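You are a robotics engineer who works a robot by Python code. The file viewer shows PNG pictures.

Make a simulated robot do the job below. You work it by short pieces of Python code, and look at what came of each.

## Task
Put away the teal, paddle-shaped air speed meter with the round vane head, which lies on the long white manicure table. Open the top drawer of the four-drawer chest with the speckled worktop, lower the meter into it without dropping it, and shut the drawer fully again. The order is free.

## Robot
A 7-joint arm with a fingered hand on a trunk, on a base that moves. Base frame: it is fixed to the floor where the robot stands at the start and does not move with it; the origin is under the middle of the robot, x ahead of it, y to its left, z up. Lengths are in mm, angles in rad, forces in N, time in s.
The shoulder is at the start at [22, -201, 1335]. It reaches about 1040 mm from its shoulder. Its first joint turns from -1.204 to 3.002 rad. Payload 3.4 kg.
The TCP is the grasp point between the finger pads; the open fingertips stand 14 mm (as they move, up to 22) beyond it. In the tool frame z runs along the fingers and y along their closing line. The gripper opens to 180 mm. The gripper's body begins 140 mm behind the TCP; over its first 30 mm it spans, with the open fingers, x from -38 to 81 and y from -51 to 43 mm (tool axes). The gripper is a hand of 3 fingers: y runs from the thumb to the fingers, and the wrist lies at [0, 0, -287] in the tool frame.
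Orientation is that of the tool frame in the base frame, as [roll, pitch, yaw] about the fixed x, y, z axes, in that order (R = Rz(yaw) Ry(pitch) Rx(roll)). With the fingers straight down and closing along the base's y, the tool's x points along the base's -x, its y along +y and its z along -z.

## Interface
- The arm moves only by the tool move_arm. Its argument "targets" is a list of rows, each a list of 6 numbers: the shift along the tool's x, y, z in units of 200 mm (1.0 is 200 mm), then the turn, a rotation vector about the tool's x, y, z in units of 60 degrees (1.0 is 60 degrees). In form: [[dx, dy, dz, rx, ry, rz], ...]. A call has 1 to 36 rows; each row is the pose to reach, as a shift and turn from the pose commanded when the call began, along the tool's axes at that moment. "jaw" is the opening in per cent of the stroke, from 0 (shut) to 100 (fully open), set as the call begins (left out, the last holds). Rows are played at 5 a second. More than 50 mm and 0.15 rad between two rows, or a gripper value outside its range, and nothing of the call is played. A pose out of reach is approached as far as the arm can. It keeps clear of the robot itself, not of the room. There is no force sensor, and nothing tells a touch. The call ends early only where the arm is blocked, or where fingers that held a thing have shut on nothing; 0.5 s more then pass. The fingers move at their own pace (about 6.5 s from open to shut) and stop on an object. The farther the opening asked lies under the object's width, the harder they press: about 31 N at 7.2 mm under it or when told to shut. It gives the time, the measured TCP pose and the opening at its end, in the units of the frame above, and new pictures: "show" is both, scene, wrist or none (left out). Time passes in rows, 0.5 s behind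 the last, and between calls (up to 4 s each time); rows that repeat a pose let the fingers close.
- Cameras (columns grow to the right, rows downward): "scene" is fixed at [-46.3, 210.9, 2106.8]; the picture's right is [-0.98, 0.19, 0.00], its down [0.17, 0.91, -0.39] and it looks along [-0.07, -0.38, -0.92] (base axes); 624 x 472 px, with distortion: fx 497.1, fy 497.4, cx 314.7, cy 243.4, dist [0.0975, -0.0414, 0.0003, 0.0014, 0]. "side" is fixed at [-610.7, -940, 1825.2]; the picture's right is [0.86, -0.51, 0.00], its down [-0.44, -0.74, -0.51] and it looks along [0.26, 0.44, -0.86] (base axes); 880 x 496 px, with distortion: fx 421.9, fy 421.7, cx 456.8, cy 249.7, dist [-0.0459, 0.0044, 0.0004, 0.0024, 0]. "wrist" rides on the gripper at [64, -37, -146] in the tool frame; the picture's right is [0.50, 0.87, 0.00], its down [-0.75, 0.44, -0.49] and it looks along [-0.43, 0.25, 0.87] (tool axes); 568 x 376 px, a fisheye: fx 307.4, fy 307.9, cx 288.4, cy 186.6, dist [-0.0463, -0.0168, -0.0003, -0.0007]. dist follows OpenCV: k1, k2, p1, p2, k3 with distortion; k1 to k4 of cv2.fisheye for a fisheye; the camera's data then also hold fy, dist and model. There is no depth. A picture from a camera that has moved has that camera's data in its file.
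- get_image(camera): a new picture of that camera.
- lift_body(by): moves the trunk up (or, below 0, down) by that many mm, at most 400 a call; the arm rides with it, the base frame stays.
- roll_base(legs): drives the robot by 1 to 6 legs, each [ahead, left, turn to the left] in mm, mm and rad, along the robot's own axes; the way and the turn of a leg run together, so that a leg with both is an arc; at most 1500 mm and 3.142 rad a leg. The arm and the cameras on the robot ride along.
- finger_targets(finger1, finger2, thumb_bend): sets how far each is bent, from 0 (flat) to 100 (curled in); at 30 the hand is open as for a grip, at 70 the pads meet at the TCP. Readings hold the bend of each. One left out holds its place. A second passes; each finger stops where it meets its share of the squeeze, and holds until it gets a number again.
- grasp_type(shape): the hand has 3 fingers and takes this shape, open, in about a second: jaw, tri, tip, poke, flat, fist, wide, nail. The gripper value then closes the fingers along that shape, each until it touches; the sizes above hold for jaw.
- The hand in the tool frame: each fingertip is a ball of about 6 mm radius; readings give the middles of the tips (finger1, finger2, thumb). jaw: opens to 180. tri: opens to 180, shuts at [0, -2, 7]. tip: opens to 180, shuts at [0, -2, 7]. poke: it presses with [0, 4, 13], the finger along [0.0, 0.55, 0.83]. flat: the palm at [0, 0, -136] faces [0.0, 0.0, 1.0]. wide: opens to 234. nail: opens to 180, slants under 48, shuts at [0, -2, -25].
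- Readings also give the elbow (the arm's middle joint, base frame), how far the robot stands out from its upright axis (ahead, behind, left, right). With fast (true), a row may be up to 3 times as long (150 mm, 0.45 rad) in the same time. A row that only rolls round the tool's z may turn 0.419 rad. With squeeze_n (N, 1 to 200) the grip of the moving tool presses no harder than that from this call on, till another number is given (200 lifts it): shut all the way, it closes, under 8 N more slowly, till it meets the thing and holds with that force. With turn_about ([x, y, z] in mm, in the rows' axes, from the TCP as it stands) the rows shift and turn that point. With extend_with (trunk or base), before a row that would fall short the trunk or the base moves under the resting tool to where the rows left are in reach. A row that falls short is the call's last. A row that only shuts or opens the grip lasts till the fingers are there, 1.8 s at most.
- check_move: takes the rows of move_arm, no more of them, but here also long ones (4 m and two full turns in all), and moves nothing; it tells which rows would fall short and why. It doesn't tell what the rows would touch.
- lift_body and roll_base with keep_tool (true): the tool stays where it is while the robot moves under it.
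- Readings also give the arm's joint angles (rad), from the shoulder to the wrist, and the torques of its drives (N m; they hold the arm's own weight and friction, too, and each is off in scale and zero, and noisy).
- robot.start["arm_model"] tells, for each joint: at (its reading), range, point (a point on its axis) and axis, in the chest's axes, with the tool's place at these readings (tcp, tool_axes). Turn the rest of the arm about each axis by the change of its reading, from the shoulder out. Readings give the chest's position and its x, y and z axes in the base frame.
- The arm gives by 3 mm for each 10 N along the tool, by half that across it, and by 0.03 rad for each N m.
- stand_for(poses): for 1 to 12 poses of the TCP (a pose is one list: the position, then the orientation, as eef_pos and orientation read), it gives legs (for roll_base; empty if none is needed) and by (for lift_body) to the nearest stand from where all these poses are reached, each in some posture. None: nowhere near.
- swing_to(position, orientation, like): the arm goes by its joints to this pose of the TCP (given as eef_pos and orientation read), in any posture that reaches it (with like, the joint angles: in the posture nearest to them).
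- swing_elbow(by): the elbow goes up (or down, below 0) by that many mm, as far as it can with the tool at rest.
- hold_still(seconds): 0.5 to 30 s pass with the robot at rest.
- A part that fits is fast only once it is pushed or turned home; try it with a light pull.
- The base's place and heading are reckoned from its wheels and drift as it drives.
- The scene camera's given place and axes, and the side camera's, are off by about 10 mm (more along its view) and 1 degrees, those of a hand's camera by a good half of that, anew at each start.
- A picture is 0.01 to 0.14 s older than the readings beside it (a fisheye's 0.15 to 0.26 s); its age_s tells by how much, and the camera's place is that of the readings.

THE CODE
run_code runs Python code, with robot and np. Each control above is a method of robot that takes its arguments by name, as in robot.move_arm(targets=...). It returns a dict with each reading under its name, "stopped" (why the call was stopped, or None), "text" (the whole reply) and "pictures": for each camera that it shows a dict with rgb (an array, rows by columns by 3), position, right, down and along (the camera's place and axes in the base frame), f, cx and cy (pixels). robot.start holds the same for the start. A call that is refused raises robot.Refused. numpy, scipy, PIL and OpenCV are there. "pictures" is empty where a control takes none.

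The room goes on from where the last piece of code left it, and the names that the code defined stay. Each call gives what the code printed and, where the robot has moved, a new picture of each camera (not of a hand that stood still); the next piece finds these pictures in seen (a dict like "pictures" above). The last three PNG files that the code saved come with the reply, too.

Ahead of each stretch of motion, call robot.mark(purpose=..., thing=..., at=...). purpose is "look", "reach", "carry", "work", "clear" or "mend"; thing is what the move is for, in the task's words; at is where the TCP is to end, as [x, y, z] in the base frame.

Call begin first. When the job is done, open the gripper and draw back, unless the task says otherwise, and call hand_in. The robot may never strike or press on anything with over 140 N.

Request:
begin()

```text
The code runs in /workdir/runs/start0.
time: 0.0
eef_pos: [365.6, -376.8, 1040.4]
orientation: [3.139, -0.001, -3.141]
grip_width: 179.9
shape: jaw
bend: [30.0, 30.0, 30.0]
fingertips: [[83.7, 47.8, 6.8], [-83.0, 48.7, 7.2], [-0.2, -96.0, 7.1]]
joint angles: [-0.48, 1.719, 0.387, 2.056, -1.504, 1.422, 2.114]
joint torques: [10.02, 14.46, 8.59, -0.55, 0.87, -0.09, 0.02]
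elbow: [82.0, -579.5, 1382.3]
trunk travel left (down, up): [-441.0, 101.0]
robot x, y, heading: [-1.8, -1.2, 0.002]
stands out: [458.0, 282.0, 265.0, 664.0]
chest position: [2.4, -6.3, 1334.1]
chest axes: [[1.0, 0.0, -0.0074], [0.0, 1.0, 0.0059], [0.0074, -0.0059, 1.0]]
at 0 s; pictures: scene, wrist, side
```

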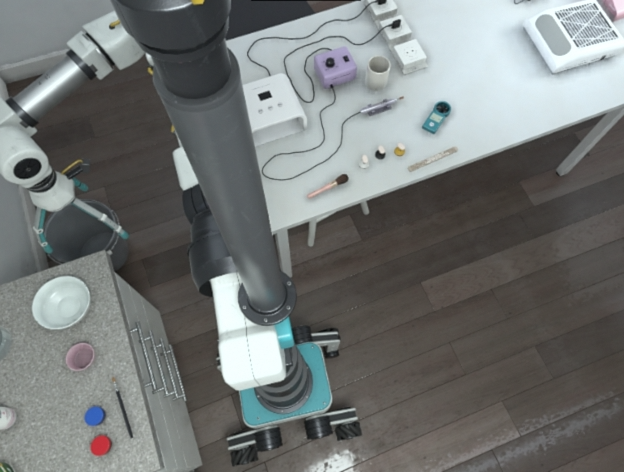

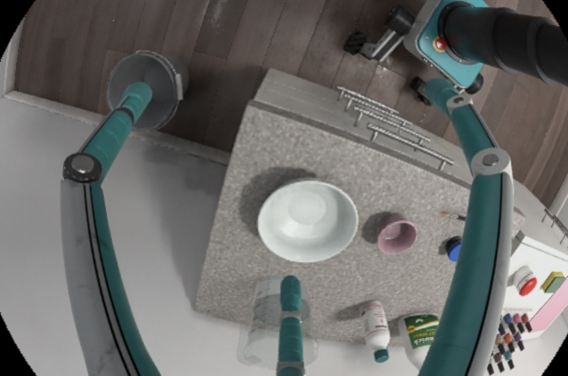

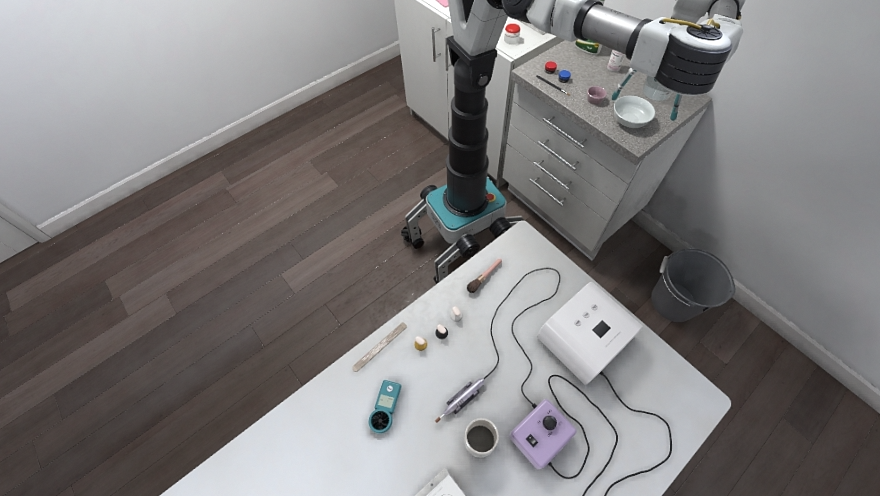

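```python
import cv2, json
from PIL import Image
S=robot.start
print({k:(v if k not in('pictures','text') else None) for k,v in S.items()})
for k,p in S['pictures'].items():
    print(k,{a:b for a,b in p.items() if a!='rgb'})
    Image.fromarray(p['rgb']).resize((p['rgb'].shape[1]*2,p['rgb'].shape[0]*2),Image.LANCZOS).save(f'{k}0.png')
```

```text
{'stopped': None, 'text': None, 'time': 0.0, 'eef_pos': [365.6, -376.8, 1040.4], 'orientation': [3.139, -0.001, -3.141], 'grip_width': 179.9, 'shape': 'jaw', 'bend': [30.0, 30.0, 30.0], 'fingertips': [[83.7, 47.8, 6.8], [-83.0, 48.7, 7.2], [-0.2, -96.0, 7.1]], 'joint angles': [-0.48, 1.719, 0.387, 2.056, -1.504, 1.422, 2.114], 'joint torques': [10.02, 14.46, 8.59, -0.55, 0.87, -0.09, 0.02], 'elbow': [82.0, -579.5, 1382.3], 'trunk travel left (down, up)': [-441.0, 101.0], 'robot x, y, heading': [-1.8, -1.2, 0.002], 'stands out': [458.0, 282.0, 265.0, 664.0], 'chest position': [2.4, -6.3, 1334.1], 'chest axes': [[1.0, 0.0, -0.0074], [0.0, 1.0, 0.0059], [0.0074, -0.0059, 1.0]], 'pictures': None, 'arm_model': {'at': [-0.47944, 1.71967, 0.38781, 2.0553, -1.505, 1.42209, 2.11429], 'range': [[-1.15192, 2.96706], [-0.40143, 2.56563], [-2.56563, 2.56563], [0.03491, 2.51327], [-2.86234, 2.86234], [-2.00713, 2.00713], [-3.00197, 3.00197]], 'point': [[17.9, -118.2, 1.3], [17.9, -193.1, 1.7], [25.8, -307.2, 17.6], [76.0, -571.6, 51.6], [189.2, -540.9, 37.4], [359.7, -361.1, 1.0], [360.1, -361.7, -54.0]], 'axis': [[0.0, -1.0, 0.0059], [-0.888, 0.0027, 0.4599], [0.0682, -0.9881, 0.1376], [0.0852, 0.1431, 0.986], [0.8478, 0.5094, -0.1472], [-0.5166, 0.8561, -0.0129], [0.0076, -0.0106, -0.9999]], 'slides': [False, False, False, False, False, False, False], 'tcp': [361.9, -364.1, -286.2], 'tool_axes': [[-1.0, 0.0005, -0.0076], [0.0006, 0.9999,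 -0.0106], [0.0076, -0.0106, -0.9999]]}}
scene {'position': array([ -46.3,  210.9, 2106.8]), 'right': array([-0.9819,  0.1895,  0.    ]), 'down': array([ 0.1747,  0.905 , -0.3879]), 'along': array([-0.0735, -0.3809, -0.9217]), 'f': 497.1, 'cx': 314.7, 'cy': 243.4, 'fy': 497.4, 'dist': array([ 0.0975, -0.0414,  0.0003,  0.0014,  0.    ]), 'model': 'radial', 'age_s': 0.102}
wrist {'position': array([ 301.6, -413.4, 1185.7]), 'right': array([-0.4996,  0.8662,  0.0021]), 'down': array([0.7547, 0.434 , 0.4921]), 'along': array([ 0.4253,  0.2474, -0.8706]), 'f': 307.4, 'cx': 288.4, 'cy': 186.6, 'fy': 307.9, 'dist': array([-0.0463, -0.0168, -0.0003, -0.0007]), 'model': 'fisheye', 'age_s': 0.174}
side {'position': array([-610.7, -940. , 1825.2]), 'right': array([ 0.8598, -0.5107,  0.    ]), 'down': array([-0.438 , -0.7373, -0.5143]), 'along': array([ 0.2627,  0.4422, -0.8576]), 'f': 421.9, 'cx': 456.8, 'cy': 249.7, 'fy': 421.7, 'dist': array([-0.0459,  0.0044,  0.0004,  0.0024,  0.    ]), 'model': 'radial', 'age_s': 0.119}
at 0 s; pictures: scene0.png, wrist0.png, side0.png
```

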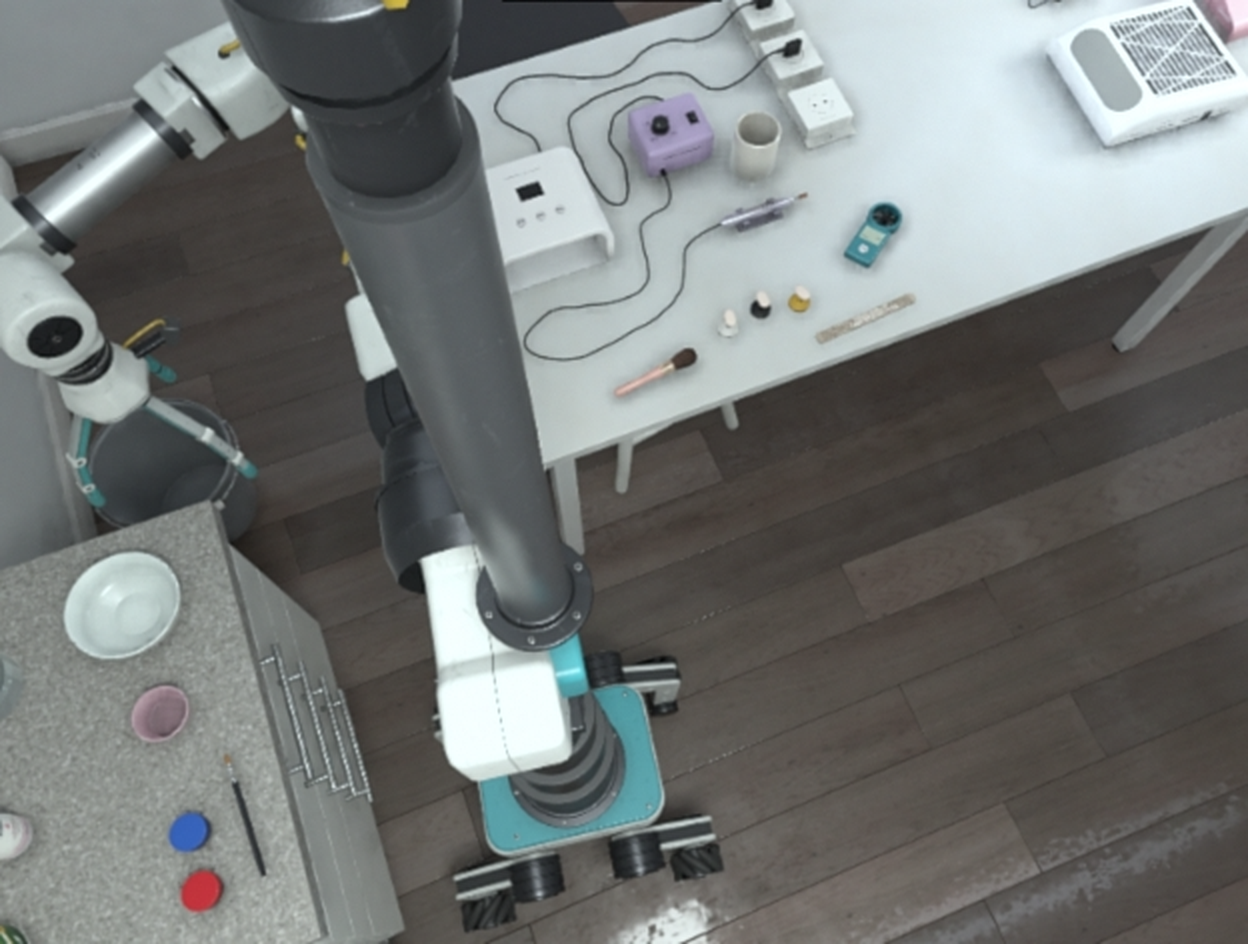

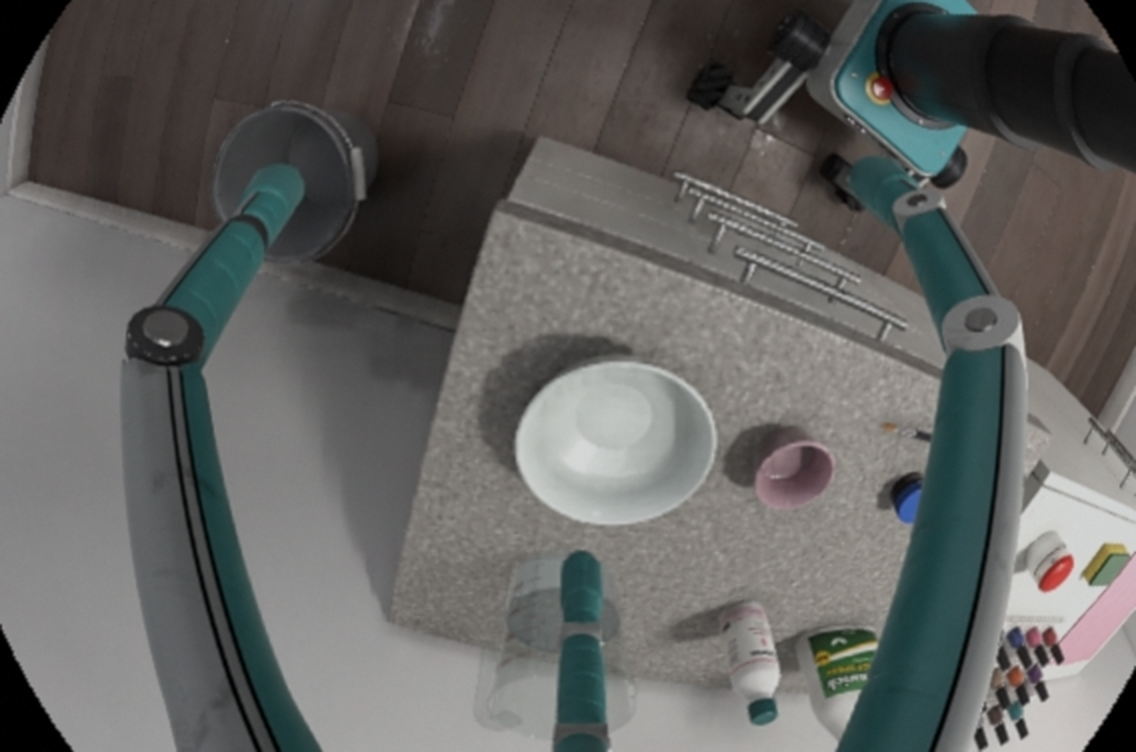

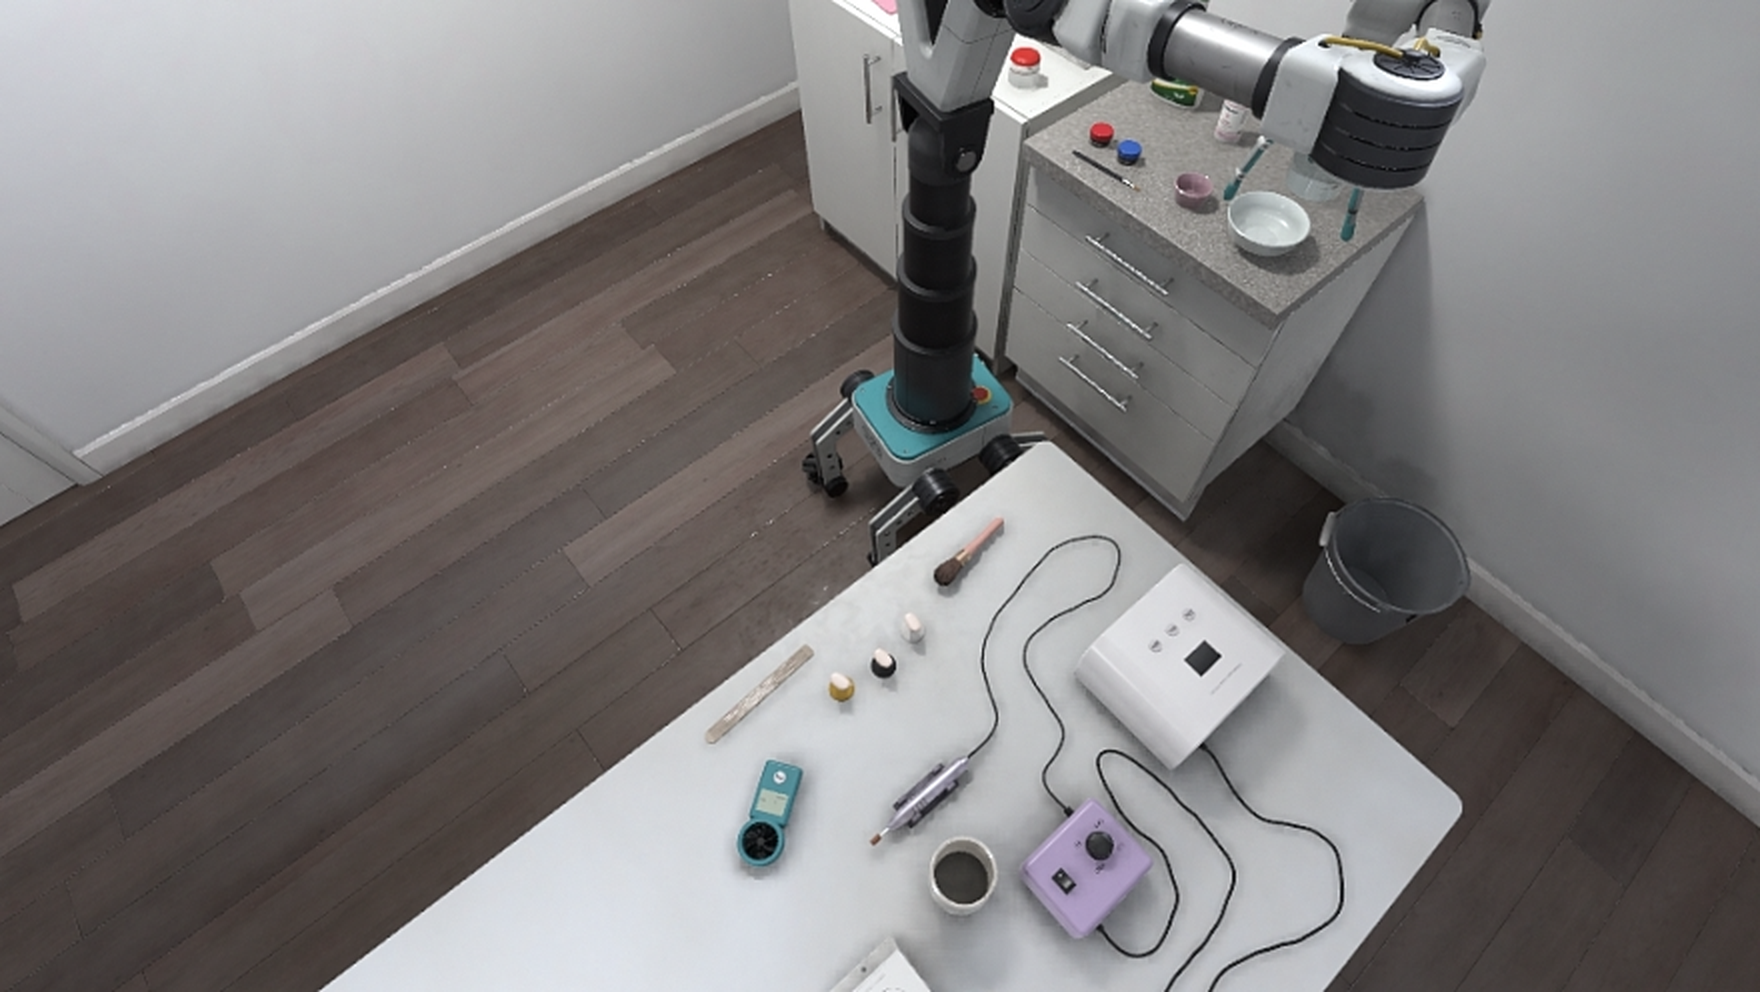

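```python
from scipy.spatial.transform import Rotation as Rot
np.set_printoptions(precision=1,suppress=True,linewidth=160)
def Kof(p): return np.array([[p['f'],0,p['cx']],[0,p.get('fy',p['f']),p['cy']],[0,0,1.]])
def Rc(p): return np.stack([p['right'],p['down'],p['along']],1).astype(float)
def ray(p,uv):
    pt=np.array(uv,float).reshape(1,1,2)
    if p.get('model')=='fisheye': n=cv2.fisheye.undistortPoints(pt,Kof(p),np.array(p['dist'],float))
    else: n=cv2.undistortPoints(pt,Kof(p),np.array(p['dist'],float))
    d=Rc(p)@np.array([*n.ravel(),1.]); return np.array(p['position'],float),d/np.linalg.norm(d)
def proj(p,X):
    X=np.array(X,float).reshape(-1,3); Xc=(X-p['position'])@Rc(p)
    if p.get('model')=='fisheye':
        r=np.hypot(Xc[:,0],Xc[:,1]); th=np.arctan2(r,Xc[:,2]); k=p['dist']
        td=th*(1+k[0]*th**2+k[1]*th**4+k[2]*th**6+k[3]*th**8)
        return np.stack([p['f']*td*Xc[:,0]/r+p['cx'],p['fy']*td*Xc[:,1]/r+p['cy']],1)
    uv,_=cv2.projectPoints(Xc.reshape(-1,1,3),np.zeros(3),np.zeros(3),Kof(p),np.array(p['dist'],float)); return uv.reshape(-1,2)
def onz(p,uv,z):
    o,d=ray(p,uv); return o+d*(z-o[2])/d[2]
def tri(obs):
    A=np.zeros((3,3));b=np.zeros(3);rs=[ray(p,uv) for p,uv in obs]
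    for o,d in rs:
        M=np.eye(3)-np.outer(d,d);A+=M;b+=M@o
    X=np.linalg.solve(A,b); return X,[round(float(np.linalg.norm(np.cross(X-o,d))),1) for o,d in rs]
def crop(p,x0,y0,x1,y1,s,name,pts=None,grid=10):
    im=cv2.resize(p['rgb'][y0:y1,x0:x1],None,fx=s,fy=s,interpolation=cv2.INTER_CUBIC).copy()
    for x in range((x0+grid-1)//grid*grid,x1,grid):
        X=int((x-x0+.5)*s); cv2.line(im,(X,0),(X,8),(255,255,0),1); cv2.putText(im,str(x),(X-12,20),0,.35,(255,255,0),1)
    for y in range((y0+grid-1)//grid*grid,y1,grid):
        Y=int((y-y0+.5)*s); cv2.line(im,(0,Y),(8,Y),(255,255,0),1); cv2.putText(im,str(y),(10,Y+4),0,.35,(255,255,0),1)
    if pts is not None:
        for u,v in pts: cv2.circle(im,(int((u-x0+.5)*s),int((v-y0+.5)*s)),3,(255,0,0),1)
    Image.fromarray(im).save(name)
P0=S['pictures']
crop(P0['side'],490,50,730,280,5,'a.png')
crop(P0['scene'],90,240,220,472,5,'b.png')
crop(P0['wrist'],235,55,485,200,5,'c.png')
```

```text
at 0 s; pictures: a.png, b.png, c.png
```

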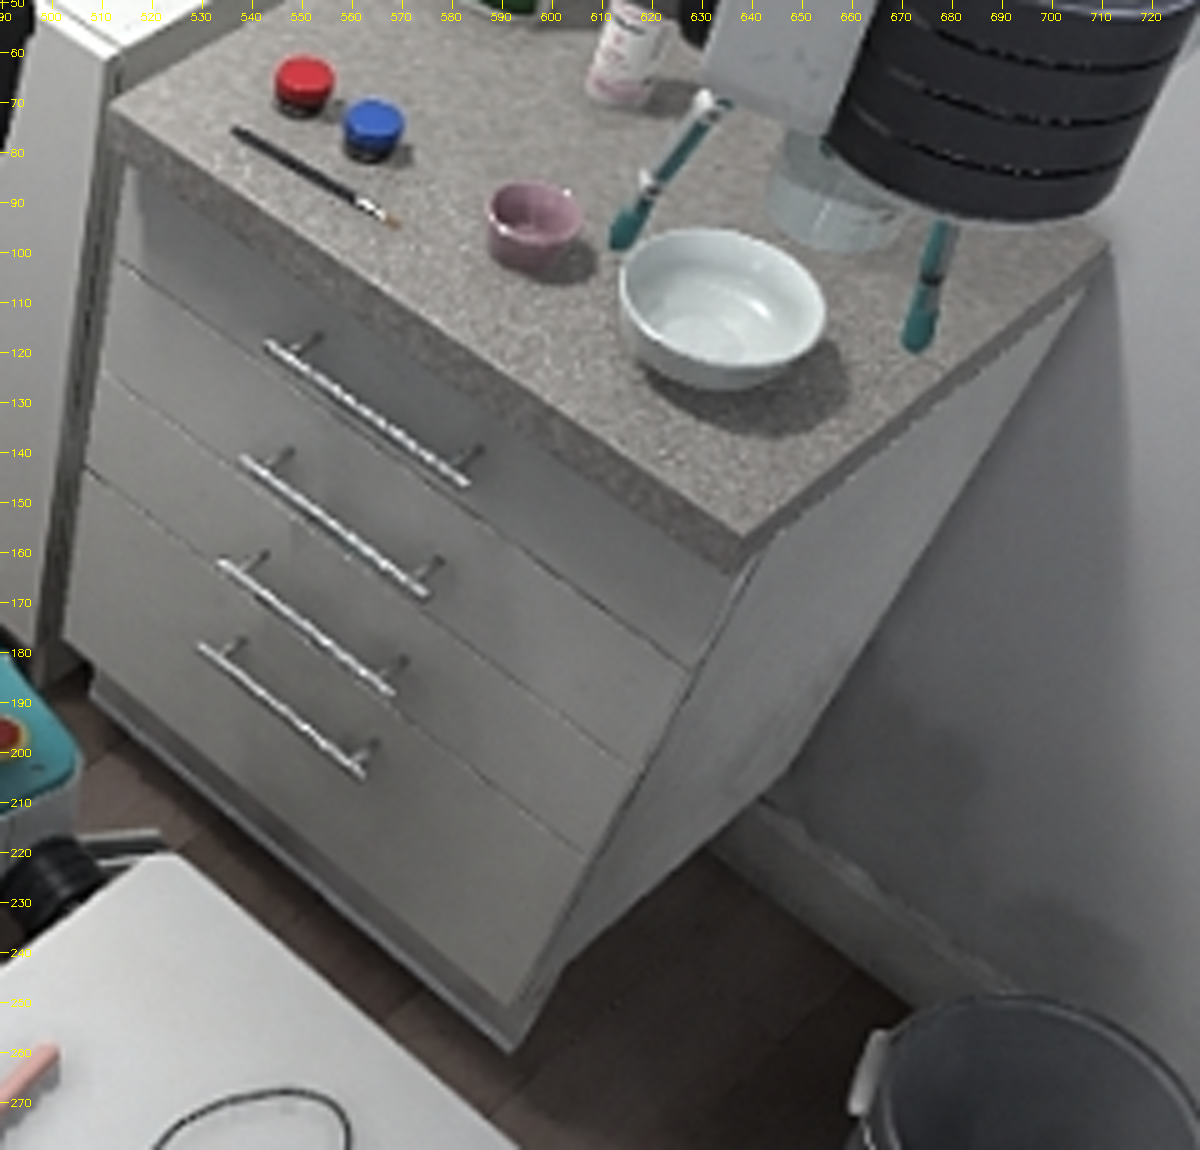

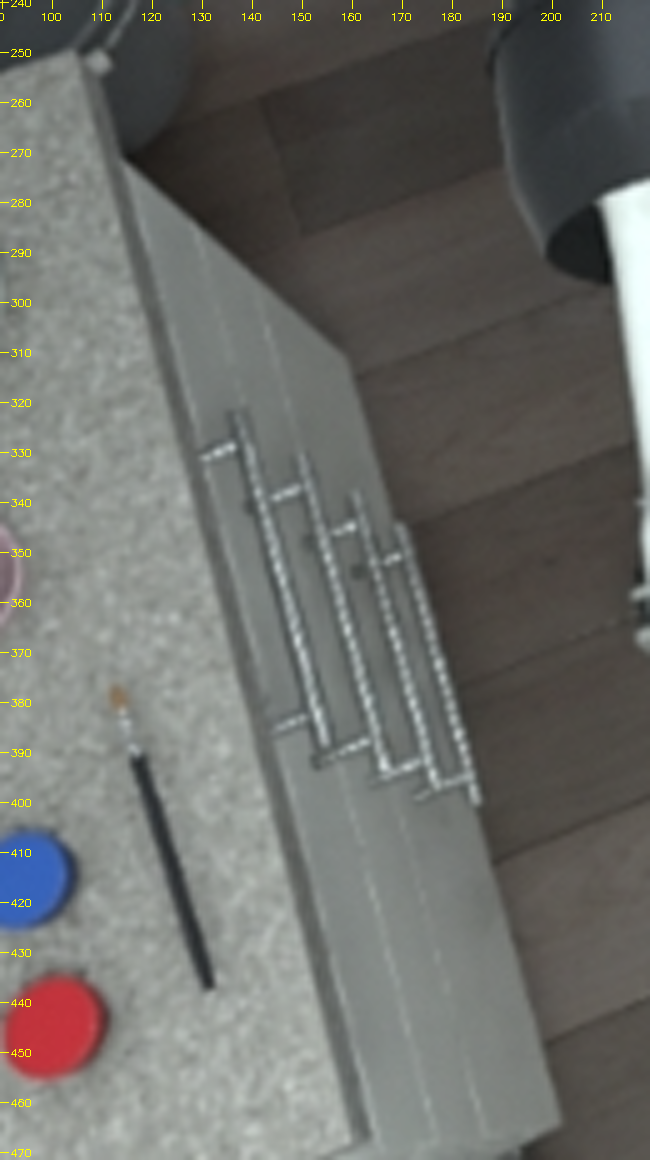

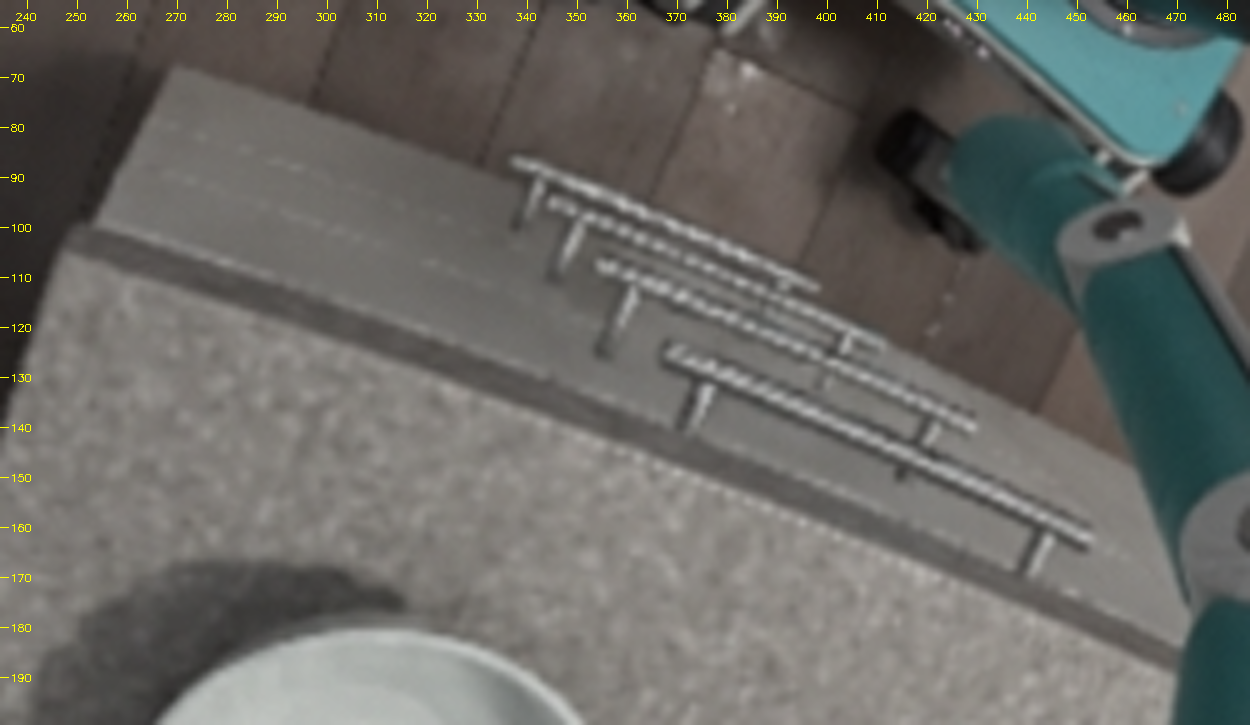

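```python
crop(P0['side'],340,245,590,480,5,'a.png')
crop(P0['scene'],295,35,475,210,6,'b.png')
crop(P0['side'],355,370,415,445,14,'c.png')
```

```text
at 0 s; pictures: a.png, b.png, c.png
```

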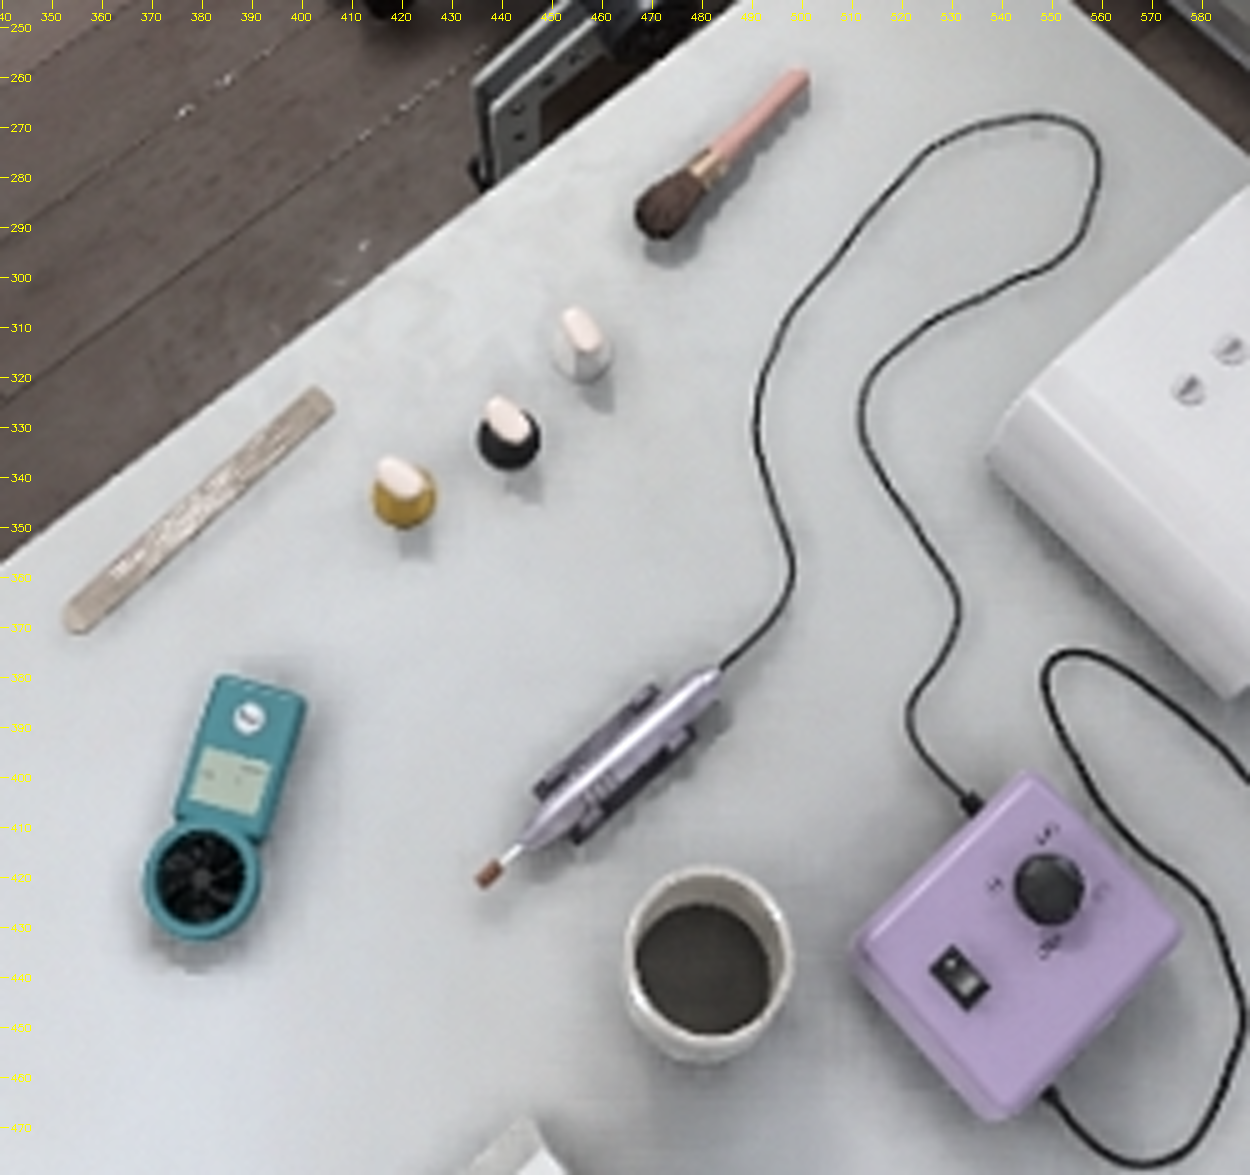

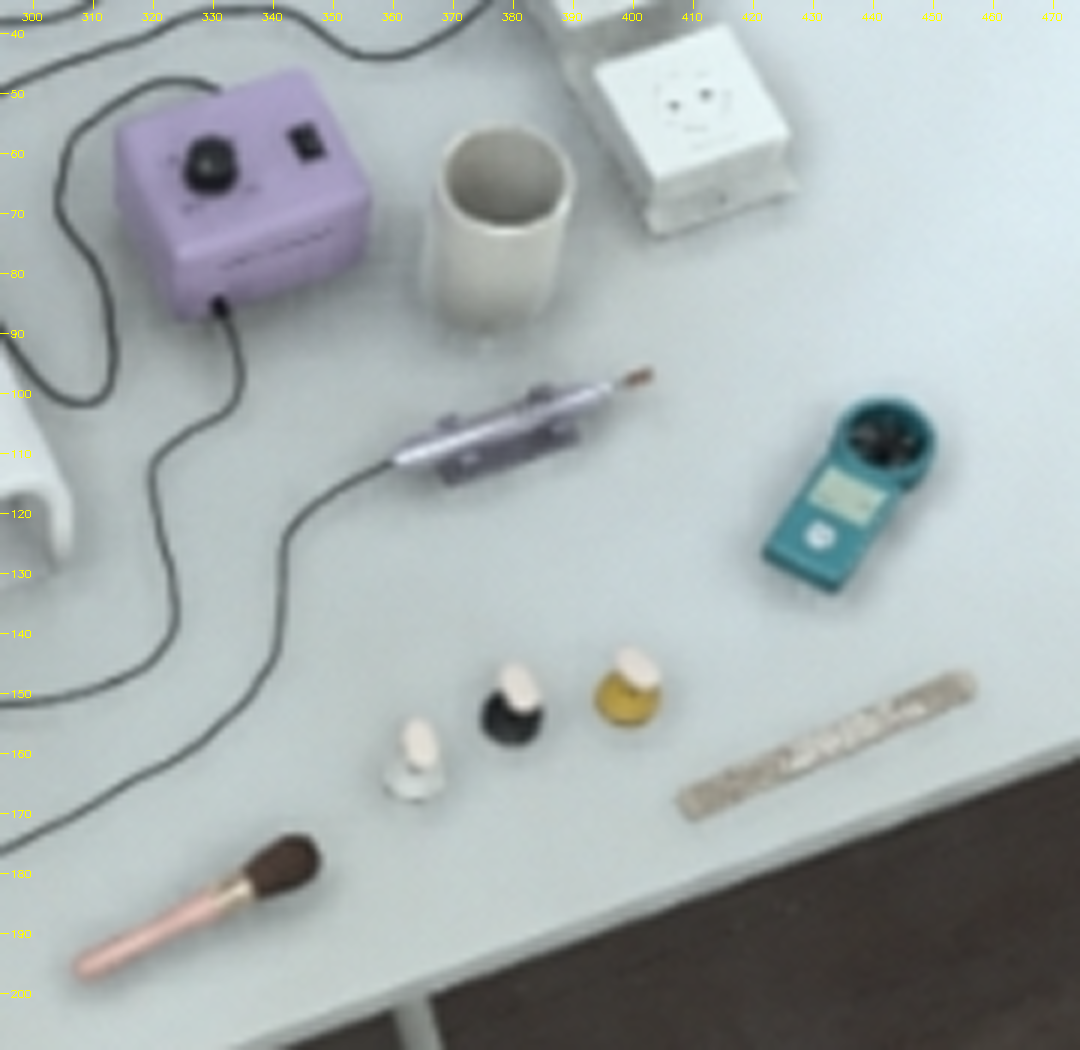

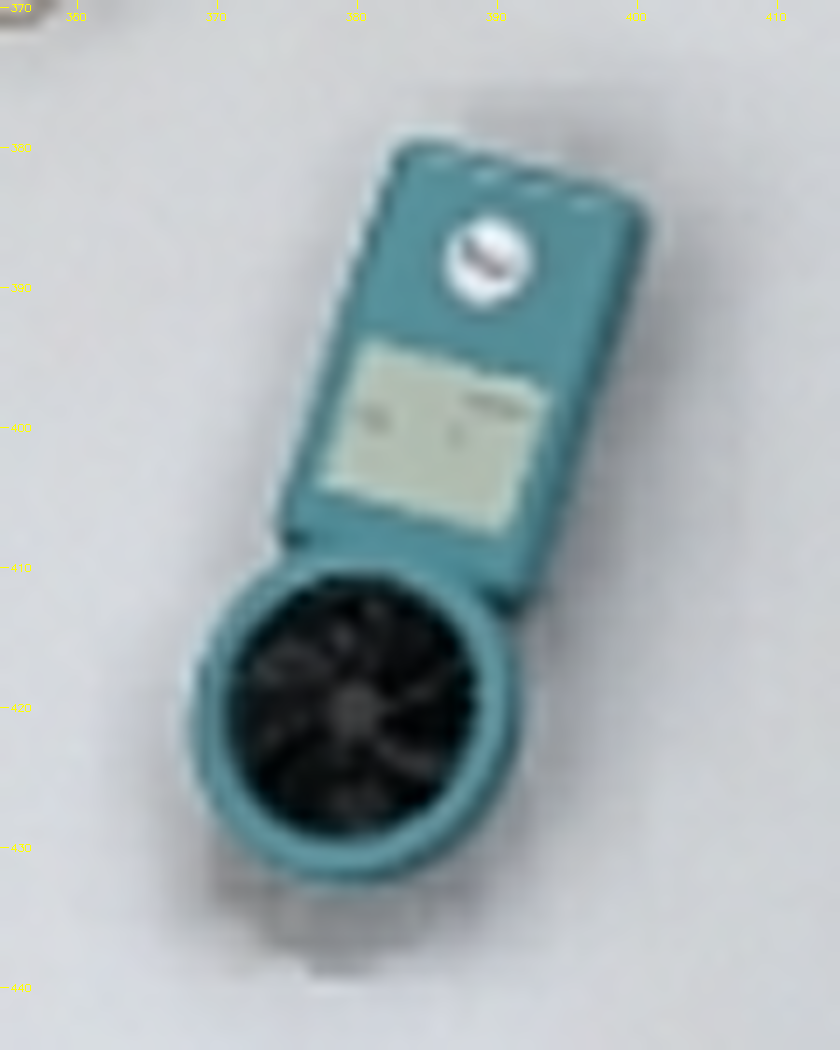

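```python
from scipy.optimize import least_squares
def c(x0,y0,s): return lambda X,Y:(x0+X/s-.5,y0+Y/s-.5)
s1=c(490,50,5); n1=c(90,240,5); w1=c(235,55,5); s2=c(340,245,5); n2=c(295,35,6); h=c(0,0,2)
OBS={
'top_-y':dict(side=s1(742,537),scene=n1(78,52),wrist=w1(62,250)),
'top_+y':dict(side=s1(111,104),scene=n1(355,1143)),
'top_back':dict(side=s1(1108,240),wrist=h(389,620)),
'h1-':dict(side=s1(468,484),scene=n1(236,410),wrist=w1(665,352)),
'h1+':dict(side=s1(266,343),scene=n1(330,758),wrist=w1(1092,540)),
'h2-':dict(side=s1(427,595),scene=n1(301,452),wrist=w1(597,265)),
'h2+':dict(side=s1(242,458),scene=n1(388,778),wrist=w1(977,428)),
'h3-':dict(side=s1(394,693),scene=n1(355,490),wrist=w1(548,203)),
'h3+':dict(side=s1(219,562),scene=n1(437,790),wrist=w1(888,348)),
'h4-':dict(side=s1(365,775),scene=n1(400,522),wrist=w1(511,161)),
'h4+':dict(side=s1(199,645),scene=n1(478,805),wrist=w1(819,288)),
'red':dict(side=s1(305,76),scene=n1(55,1028)),
'blue':dict(side=s1(373,119),scene=n1(26,880)),
'btip':dict(side=s1(393,222),scene=n1(118,695),wrist=h(888,427)),
'bend':dict(side=s1(233,130),scene=n1(209,990)),
'bot-':dict(side=s1(513,1005),scene=n1(347,355),wrist=w1(172,67)),
'bot+':dict(side=s1(65,635),scene=n1(562,1122)),
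'button':dict(side=s2(249,718),scene=n2(820,536)),
'vane':dict(side=s2(201,878),scene=n2(886,438)),
'file1':dict(side=s2(75,622),scene=n2(972,683)),
'file2':dict(side=s2(322,397),scene=n2(682,806)),
'drill':dict(side=s2(488,875),scene=n2(638,377)),
'brush':dict(side=s2(803,75),scene=n2(78,970)),
'cap1':dict(side=s2(400,477),scene=n2(637,667)),
'cap2':dict(side=s2(507,420),scene=n2(519,687)),
'cap3':dict(side=s2(581,330),scene=n2(420,742)),
'cup':dict(side=s2(709,955),scene=n2(506,176)),
'switch':dict(side=s2(960,978),scene=n2(307,142)),
'cable':dict(side=s2(972,803),scene=n2(220,306)),
}
def Rof(r): return Rot.from_euler('xyz',r['orientation']).as_matrix()
tips=np.array(S['eef_pos'])+np.array(S['fingertips'])@Rof(S).T
print(tips)
for k in P0: print(k,proj(P0[k],tips))
print(s1(622,238),s1(917,338))
for k,o in OBS.items(): print(k,*tri([(P0[c_],uv) for c_,uv in o.items()]))
crop(P0['scene'],20,150,140,270,8,'a.png',proj(P0['scene'],tips))
crop(P0['wrist'],100,60,500,330,3,'b.png',proj(P0['wrist'],tips),grid=20)
```

```text
[[ 281.9 -329.  1033.8]
 [ 448.6 -328.  1033.2]
 [ 365.8 -472.8 1033.1]]
scene [[132.5 236.9]
 [ 57.2 250.1]
 [ 93.5 189.4]]
wrist [[439.7  89.3]
 [288.7 286.2]
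 [135.7  91. ]]
side [[617.7  96.7]
 [659.4  78.2]
 [675.9 117.1]]
(613.9, 97.1) (672.9, 117.1)
top_-y [ 414.1 -411.3  800.5] [12.9, 15.4, 2.7]
top_+y [304.1 168.8 802.9] [10.0, 10.0]
top_back [ 839.2 -330.   807.9] [0.5, 0.5]
h1- [ 369.4 -220.9  704.6] [13.2, 14.8, 1.8]
h1+ [332.4 -22.8 700.4] [11.6, 12.4, 1.2]
h2- [ 368.  -221.9  587.6] [15.4, 15.8, 1.6]
h2+ [332.2 -24.6 582.1] [12.2, 13.5, 1.6]
h3- [ 367.8 -223.2  470.4] [15.8, 16.7, 3.1]
h3+ [331.3 -27.7 465.8] [15.0, 15.8, 4.1]
h4- [ 368.1 -224.1  359.2] [16.8, 17.2, 3.7]
h4+ [330.9 -28.5 356.7] [16.1, 16.7, 3.5]
red [428.   93.7 830.3] [10.7, 10.7]
blue [440.   26.1 831.2] [11.1, 11.1]
btip [402.2 -55.1 808.2] [12.4, 13.3, 1.7]
bend [364.2  90.5 808.3] [12.3, 12.3]
bot- [ 443.5 -409.4  172.9] [16.1, 19.3, 6.6]
bot+ [333.1 164.  171.7] [14.2, 14.2]
button [-612.7 -663.8  783.8] [20.7, 20.7]
vane [-664.6 -718.2  783.2] [21.0, 21.0]
file1 [-669.9 -571.6  767.3] [18.4, 18.4]
file2 [-505.4 -528.   765. ] [20.8, 20.8]
drill [-547.  -784.7  778.2] [22.2, 22.2]
brush [-177.4 -492.   763.9] [18.4, 18.4]
cap1 [-493.9 -597.1  792.9] [20.0, 20.0]
cap2 [-431.7 -597.5  791. ] [20.1, 20.1]
cap3 [-373.6 -574.2  791.7] [20.0, 20.0]
cup [-484.7 -872.3  845.6] [21.4, 21.4]
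switch [-391.6 -935.5  820.4] [21.9, 21.9]
cable [-332.  -874.2  775.2] [21.8, 21.8]
at 0 s; pictures: a.png, b.png
```

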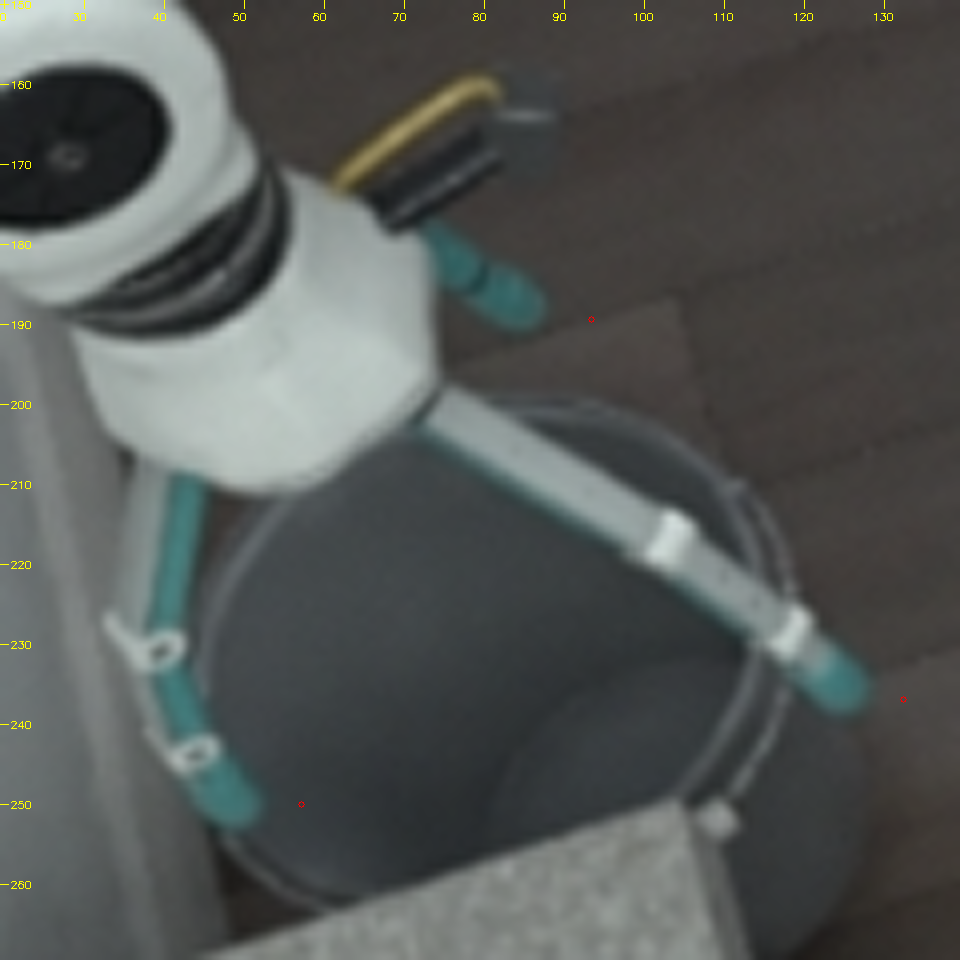

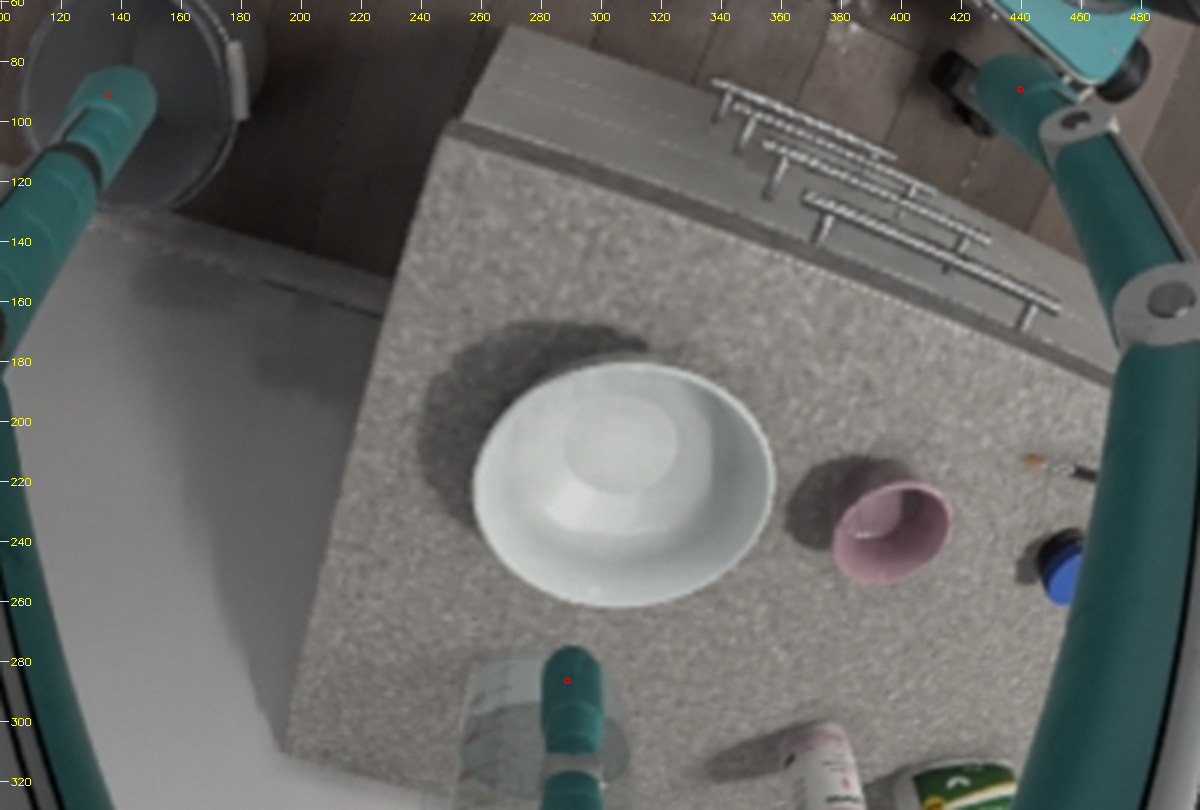

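```python
n3=c(20,150,8); w3=c(100,60,3)
GCP=[('scene',0,n3(843,688)),('scene',1,n3(233,803)),('scene',2,n3(521,307)),
     ('side',0,s1(622,238)),('side',2,s1(917,338)),
     ('wrist',0,w3(1012,91)),('wrist',1,w3(572,677)),('wrist',2,w3(120,100))]
cams=['scene','side','wrist']
def adj(p,v):
    q=dict(p); R=Rot.from_rotvec(v[3:]).as_matrix()
    q['position']=np.array(p['position'])+v[:3]
    for k in('right','down','along'): q[k]=R@np.array(p[k])
    return q
names=list(OBS)
X0=np.array([tri([(P0[c_],uv) for c_,uv in OBS[k].items()])[0] for k in names])
def res(x):
    C={k:adj(P0[k],x[6*i:6*i+6]) for i,k in enumerate(cams)}
    X=dict(zip(names,x[18:].reshape(-1,3))); r=[]
    for k in names:
        for c_,uv in OBS[k].items(): r+=list((proj(C[c_],X[k])[0]-uv)/0.6)
    for c_,i,uv in GCP: r+=list((proj(C[c_],tips[i])[0]-uv)/(3 if c_=='wrist' else .7))
    for i,k in enumerate(cams):
        f=.6 if k=='wrist' else 1
        r+=list(x[6*i:6*i+3]/(8*f))+list(x[6*i+3:6*i+6]/(0.012*f))
    for j in '234':
        for s in '+-': r+=list((X['h'+j+s]-X['h1'+s])[:2]/1.)
    for j in '1234': r.append((X['h'+j+'+'][2]-X['h'+j+'-'][2])/.5)
    r+= [(X['top_-y'][2]-X['top_+y'][2])/1,(X['top_-y'][2]-X['top_back'][2])/1,(X['file1'][2]-X['file2'][2])/1,(X['bot-'][2]-X['bot+'][2])/1]
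    return np.array(r)
sol=least_squares(res,np.r_[np.zeros(18),X0.ravel()],loss='soft_l1',x_scale=np.r_[np.tile([10,10,10,.01,.01,.01],3),np.ones(X0.size)*10])
print(sol.cost, np.abs(sol.fun).max())
for i,k in enumerate(cams): print(k,sol.x[6*i:6*i+3],np.degrees(sol.x[6*i+3:6*i+6]).round(2).tolist())
CADJ={k:sol.x[6*i:6*i+6] for i,k in enumerate(cams)}
C0={k:adj(P0[k],CADJ[k]) for k in cams}
X=dict(zip(names,sol.x[18:].reshape(-1,3)))
for k in names: print(k,X[k],tri([(C0[c_],uv) for c_,uv in OBS[k].items()])[1])
for c_,i,uv in GCP: print(c_,i,proj(C0[c_],tips[i])[0]-uv)
```

```text
15.550779116230812 1.8348856644153482
scene [-3.6 -8.5  6.7] [1.0, 0.21, -0.89]
side [13.7 -3.  -4.9] [0.18, 0.04, -0.09]
wrist [-1.4 -0.1  3.2] [-0.11, 0.08, -0.41]
top_-y [ 410.5 -412.4  798.6] [0.5, 0.7, 1.0]
top_+y [307.4 172.5 798.6] [1.6, 1.6]
top_back [ 856.3 -331.9  798.7] [1.2, 1.2]
h1- [ 368.3 -219.4  699.5] [0.3, 0.3, 0.5]
h1+ [332.5 -21.6 699.4] [1.5, 1.0, 0.9]
h2- [ 368.2 -219.2  579.8] [1.2, 0.8, 1.0]
h2+ [332.5 -21.5 579.8] [1.9, 1.1, 1.6]
h3- [ 368.1 -219.4  461.8] [0.9, 0.7, 0.8]
h3+ [332.5 -21.8 461.8] [2.2, 1.3, 2.5]
h4- [ 368.3 -219.5  348.8] [1.4, 0.8, 1.3]
h4+ [332.5 -21.8 348.8] [1.1, 1.6, 1.0]
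red [430.4  94.2 827.2] [0.3, 0.3]
blue [441.1  25.9 828.4] [0.2, 0.2]
btip [402.6 -54.7 806.6] [0.7, 0.6, 0.1]
bend [367.2  91.9 804.8] [0.7, 0.7]
bot- [ 441.7 -405.9  162. ] [0.3, 1.0, 0.8]
bot+ [337.7 176.3 162. ] [0.7, 0.7]
button [-618.4 -651.8  768.9] [0.2, 0.2]
vane [-671.5 -706.4  766. ] [0.1, 0.1]
file1 [-675.1 -558.3  752.7] [1.5, 1.5]
file2 [-509.3 -516.3  752.8] [1.1, 1.1]
drill [-553.2 -774.1  764. ] [0.7, 0.7]
brush [-180.7 -484.7  758.6] [0.2, 0.2]
cap1 [-497.9 -586.1  781.9] [0.0, 0.0]
cap2 [-435.5 -587.3  781.4] [0.2, 0.2]
cap3 [-377.2 -564.7  783.5] [0.4, 0.4]
cup [-490.6 -862.8  834.4] [0.3, 0.3]
switch [-398.2 -926.1  811.8] [0.2, 0.2]
cable [-338.4 -864.8  767.5] [0.2, 0.2]
scene 0 [-0.1 -0. ]
scene 1 [ 0.3 -0.3]
scene 2 [-0.3  0. ]
side 0 [-0.1 -0.2]
side 2 [-0.5  0.1]
wrist 0 [ 0.  -0.1]
wrist 1 [-0.4 -0.4]
wrist 2 [-1.1  0.6]
at 0 s; pictures: none, as the robot has not moved
```

```python
def topview(p,z,x0,x1,y0,y1,mm=2,grid=100):
    xs=np.arange(x0,x1,mm); ys=np.arange(y1,y0,-mm)
    G=np.stack(np.meshgrid(xs,ys),-1); Pts=np.concatenate([G,np.full(G.shape[:2]+(1,),z)],-1).reshape(-1,3)
    uv=proj(p,Pts).reshape(G.shape).astype(np.float32)
    Xc=(Pts-p['position'])@Rc(p); bad=((np.hypot(Xc[:,0],Xc[:,1])>(1.5 if p['model']!='fisheye' else 5)*Xc[:,2])).reshape(G.shape[:2])
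    uv[bad]=-10
    im=cv2.remap(p['rgb'],uv[...,0],uv[...,1],cv2.INTER_CUBIC)
    ov=im.copy()
    for x in np.arange(np.ceil(x0/grid)*grid,x1,grid):
        X_=int((x-x0)/mm); cv2.line(ov,(X_,0),(X_,im.shape[0]),(255,255,0),1)
    for y in np.arange(np.ceil(y0/grid)*grid,y1,grid):
        Y_=int((y1-y)/mm); cv2.line(ov,(0,Y_),(im.shape[1],Y_),(255,255,0),1)
    im=cv2.addWeighted(im,.75,ov,.25,0)
    for x in np.arange(np.ceil(x0/grid)*grid,x1,grid): cv2.putText(im,str(int(x)),(int((x-x0)/mm)-14,12),0,.35,(255,60,0),1)
    for y in np.arange(np.ceil(y0/grid)*grid,y1,grid): cv2.putText(im,str(int(y)),(2,int((y1-y)/mm)+4),0,.35,(255,60,0),1)
    return im
Image.fromarray(topview(C0['side'],0,-1400,1100,-1300,1300)).save('a.png')
Image.fromarray(topview(C0['scene'],750,-1400,700,-1300,500)).save('b.png')
Image.fromarray(topview(C0['side'],767,-760,-540,-800,-560,mm=.25,grid=20)).save('c.png')
for nm,uv in dict(corner=h(1048,438),edge=h(322,990),corner2=h(1470,808)).items(): print(nm,onz(C0['side'],uv,750))
for nm,uv in dict(leg=h(1122,348),leg2=h(578,560),st1=h(622,490),st2=h(733,428),w1=h(490,915),w2=h(698,865),w3=h(665,690)).items(): print(nm,onz(C0['scene'],uv,0))
print(robot.start['text'])
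```

```text
corner [ -33.2 -396.5  750. ]
edge [-1178.6  -598.1   750. ]
corner2 [   91.7 -1119.6   750. ]
leg [-1456.3  -740.4     0. ]
leg2 [ -88.7 -479.8    0. ]
st1 [-218.3 -624.1    0. ]
st2 [-504.8 -724.9    0. ]
w1 [207.9 186.    0. ]
w2 [-204.5  182.8    0. ]
w3 [-215.6 -161.     0. ]
time: 0.0
eef_pos: [365.6, -376.8, 1040.4]
orientation: [3.139, -0.001, -3.141]
grip_width: 179.9
shape: jaw
bend: [30.0, 30.0, 30.0]
fingertips: [[83.7, 47.8, 6.8], [-83.0, 48.7, 7.2], [-0.2, -96.0, 7.1]]
joint angles: [-0.48, 1.719, 0.387, 2.056, -1.504, 1.422, 2.114]
joint torques: [10.02, 14.46, 8.59, -0.55, 0.87, -0.09, 0.02]
elbow: [82.0, -579.5, 1382.3]
trunk travel left (down, up): [-441.0, 101.0]
robot x, y, heading: [-1.8, -1.2, 0.002]
stands out: [458.0, 282.0, 265.0, 664.0]
chest position: [2.4, -6.3, 1334.1]
chest axes: [[1.0, 0.0, -0.0074], [0.0, 1.0, 0.0059], [0.0074, -0.0059, 1.0]]
at 0 s; pictures: a.png, b.png, c.png
```

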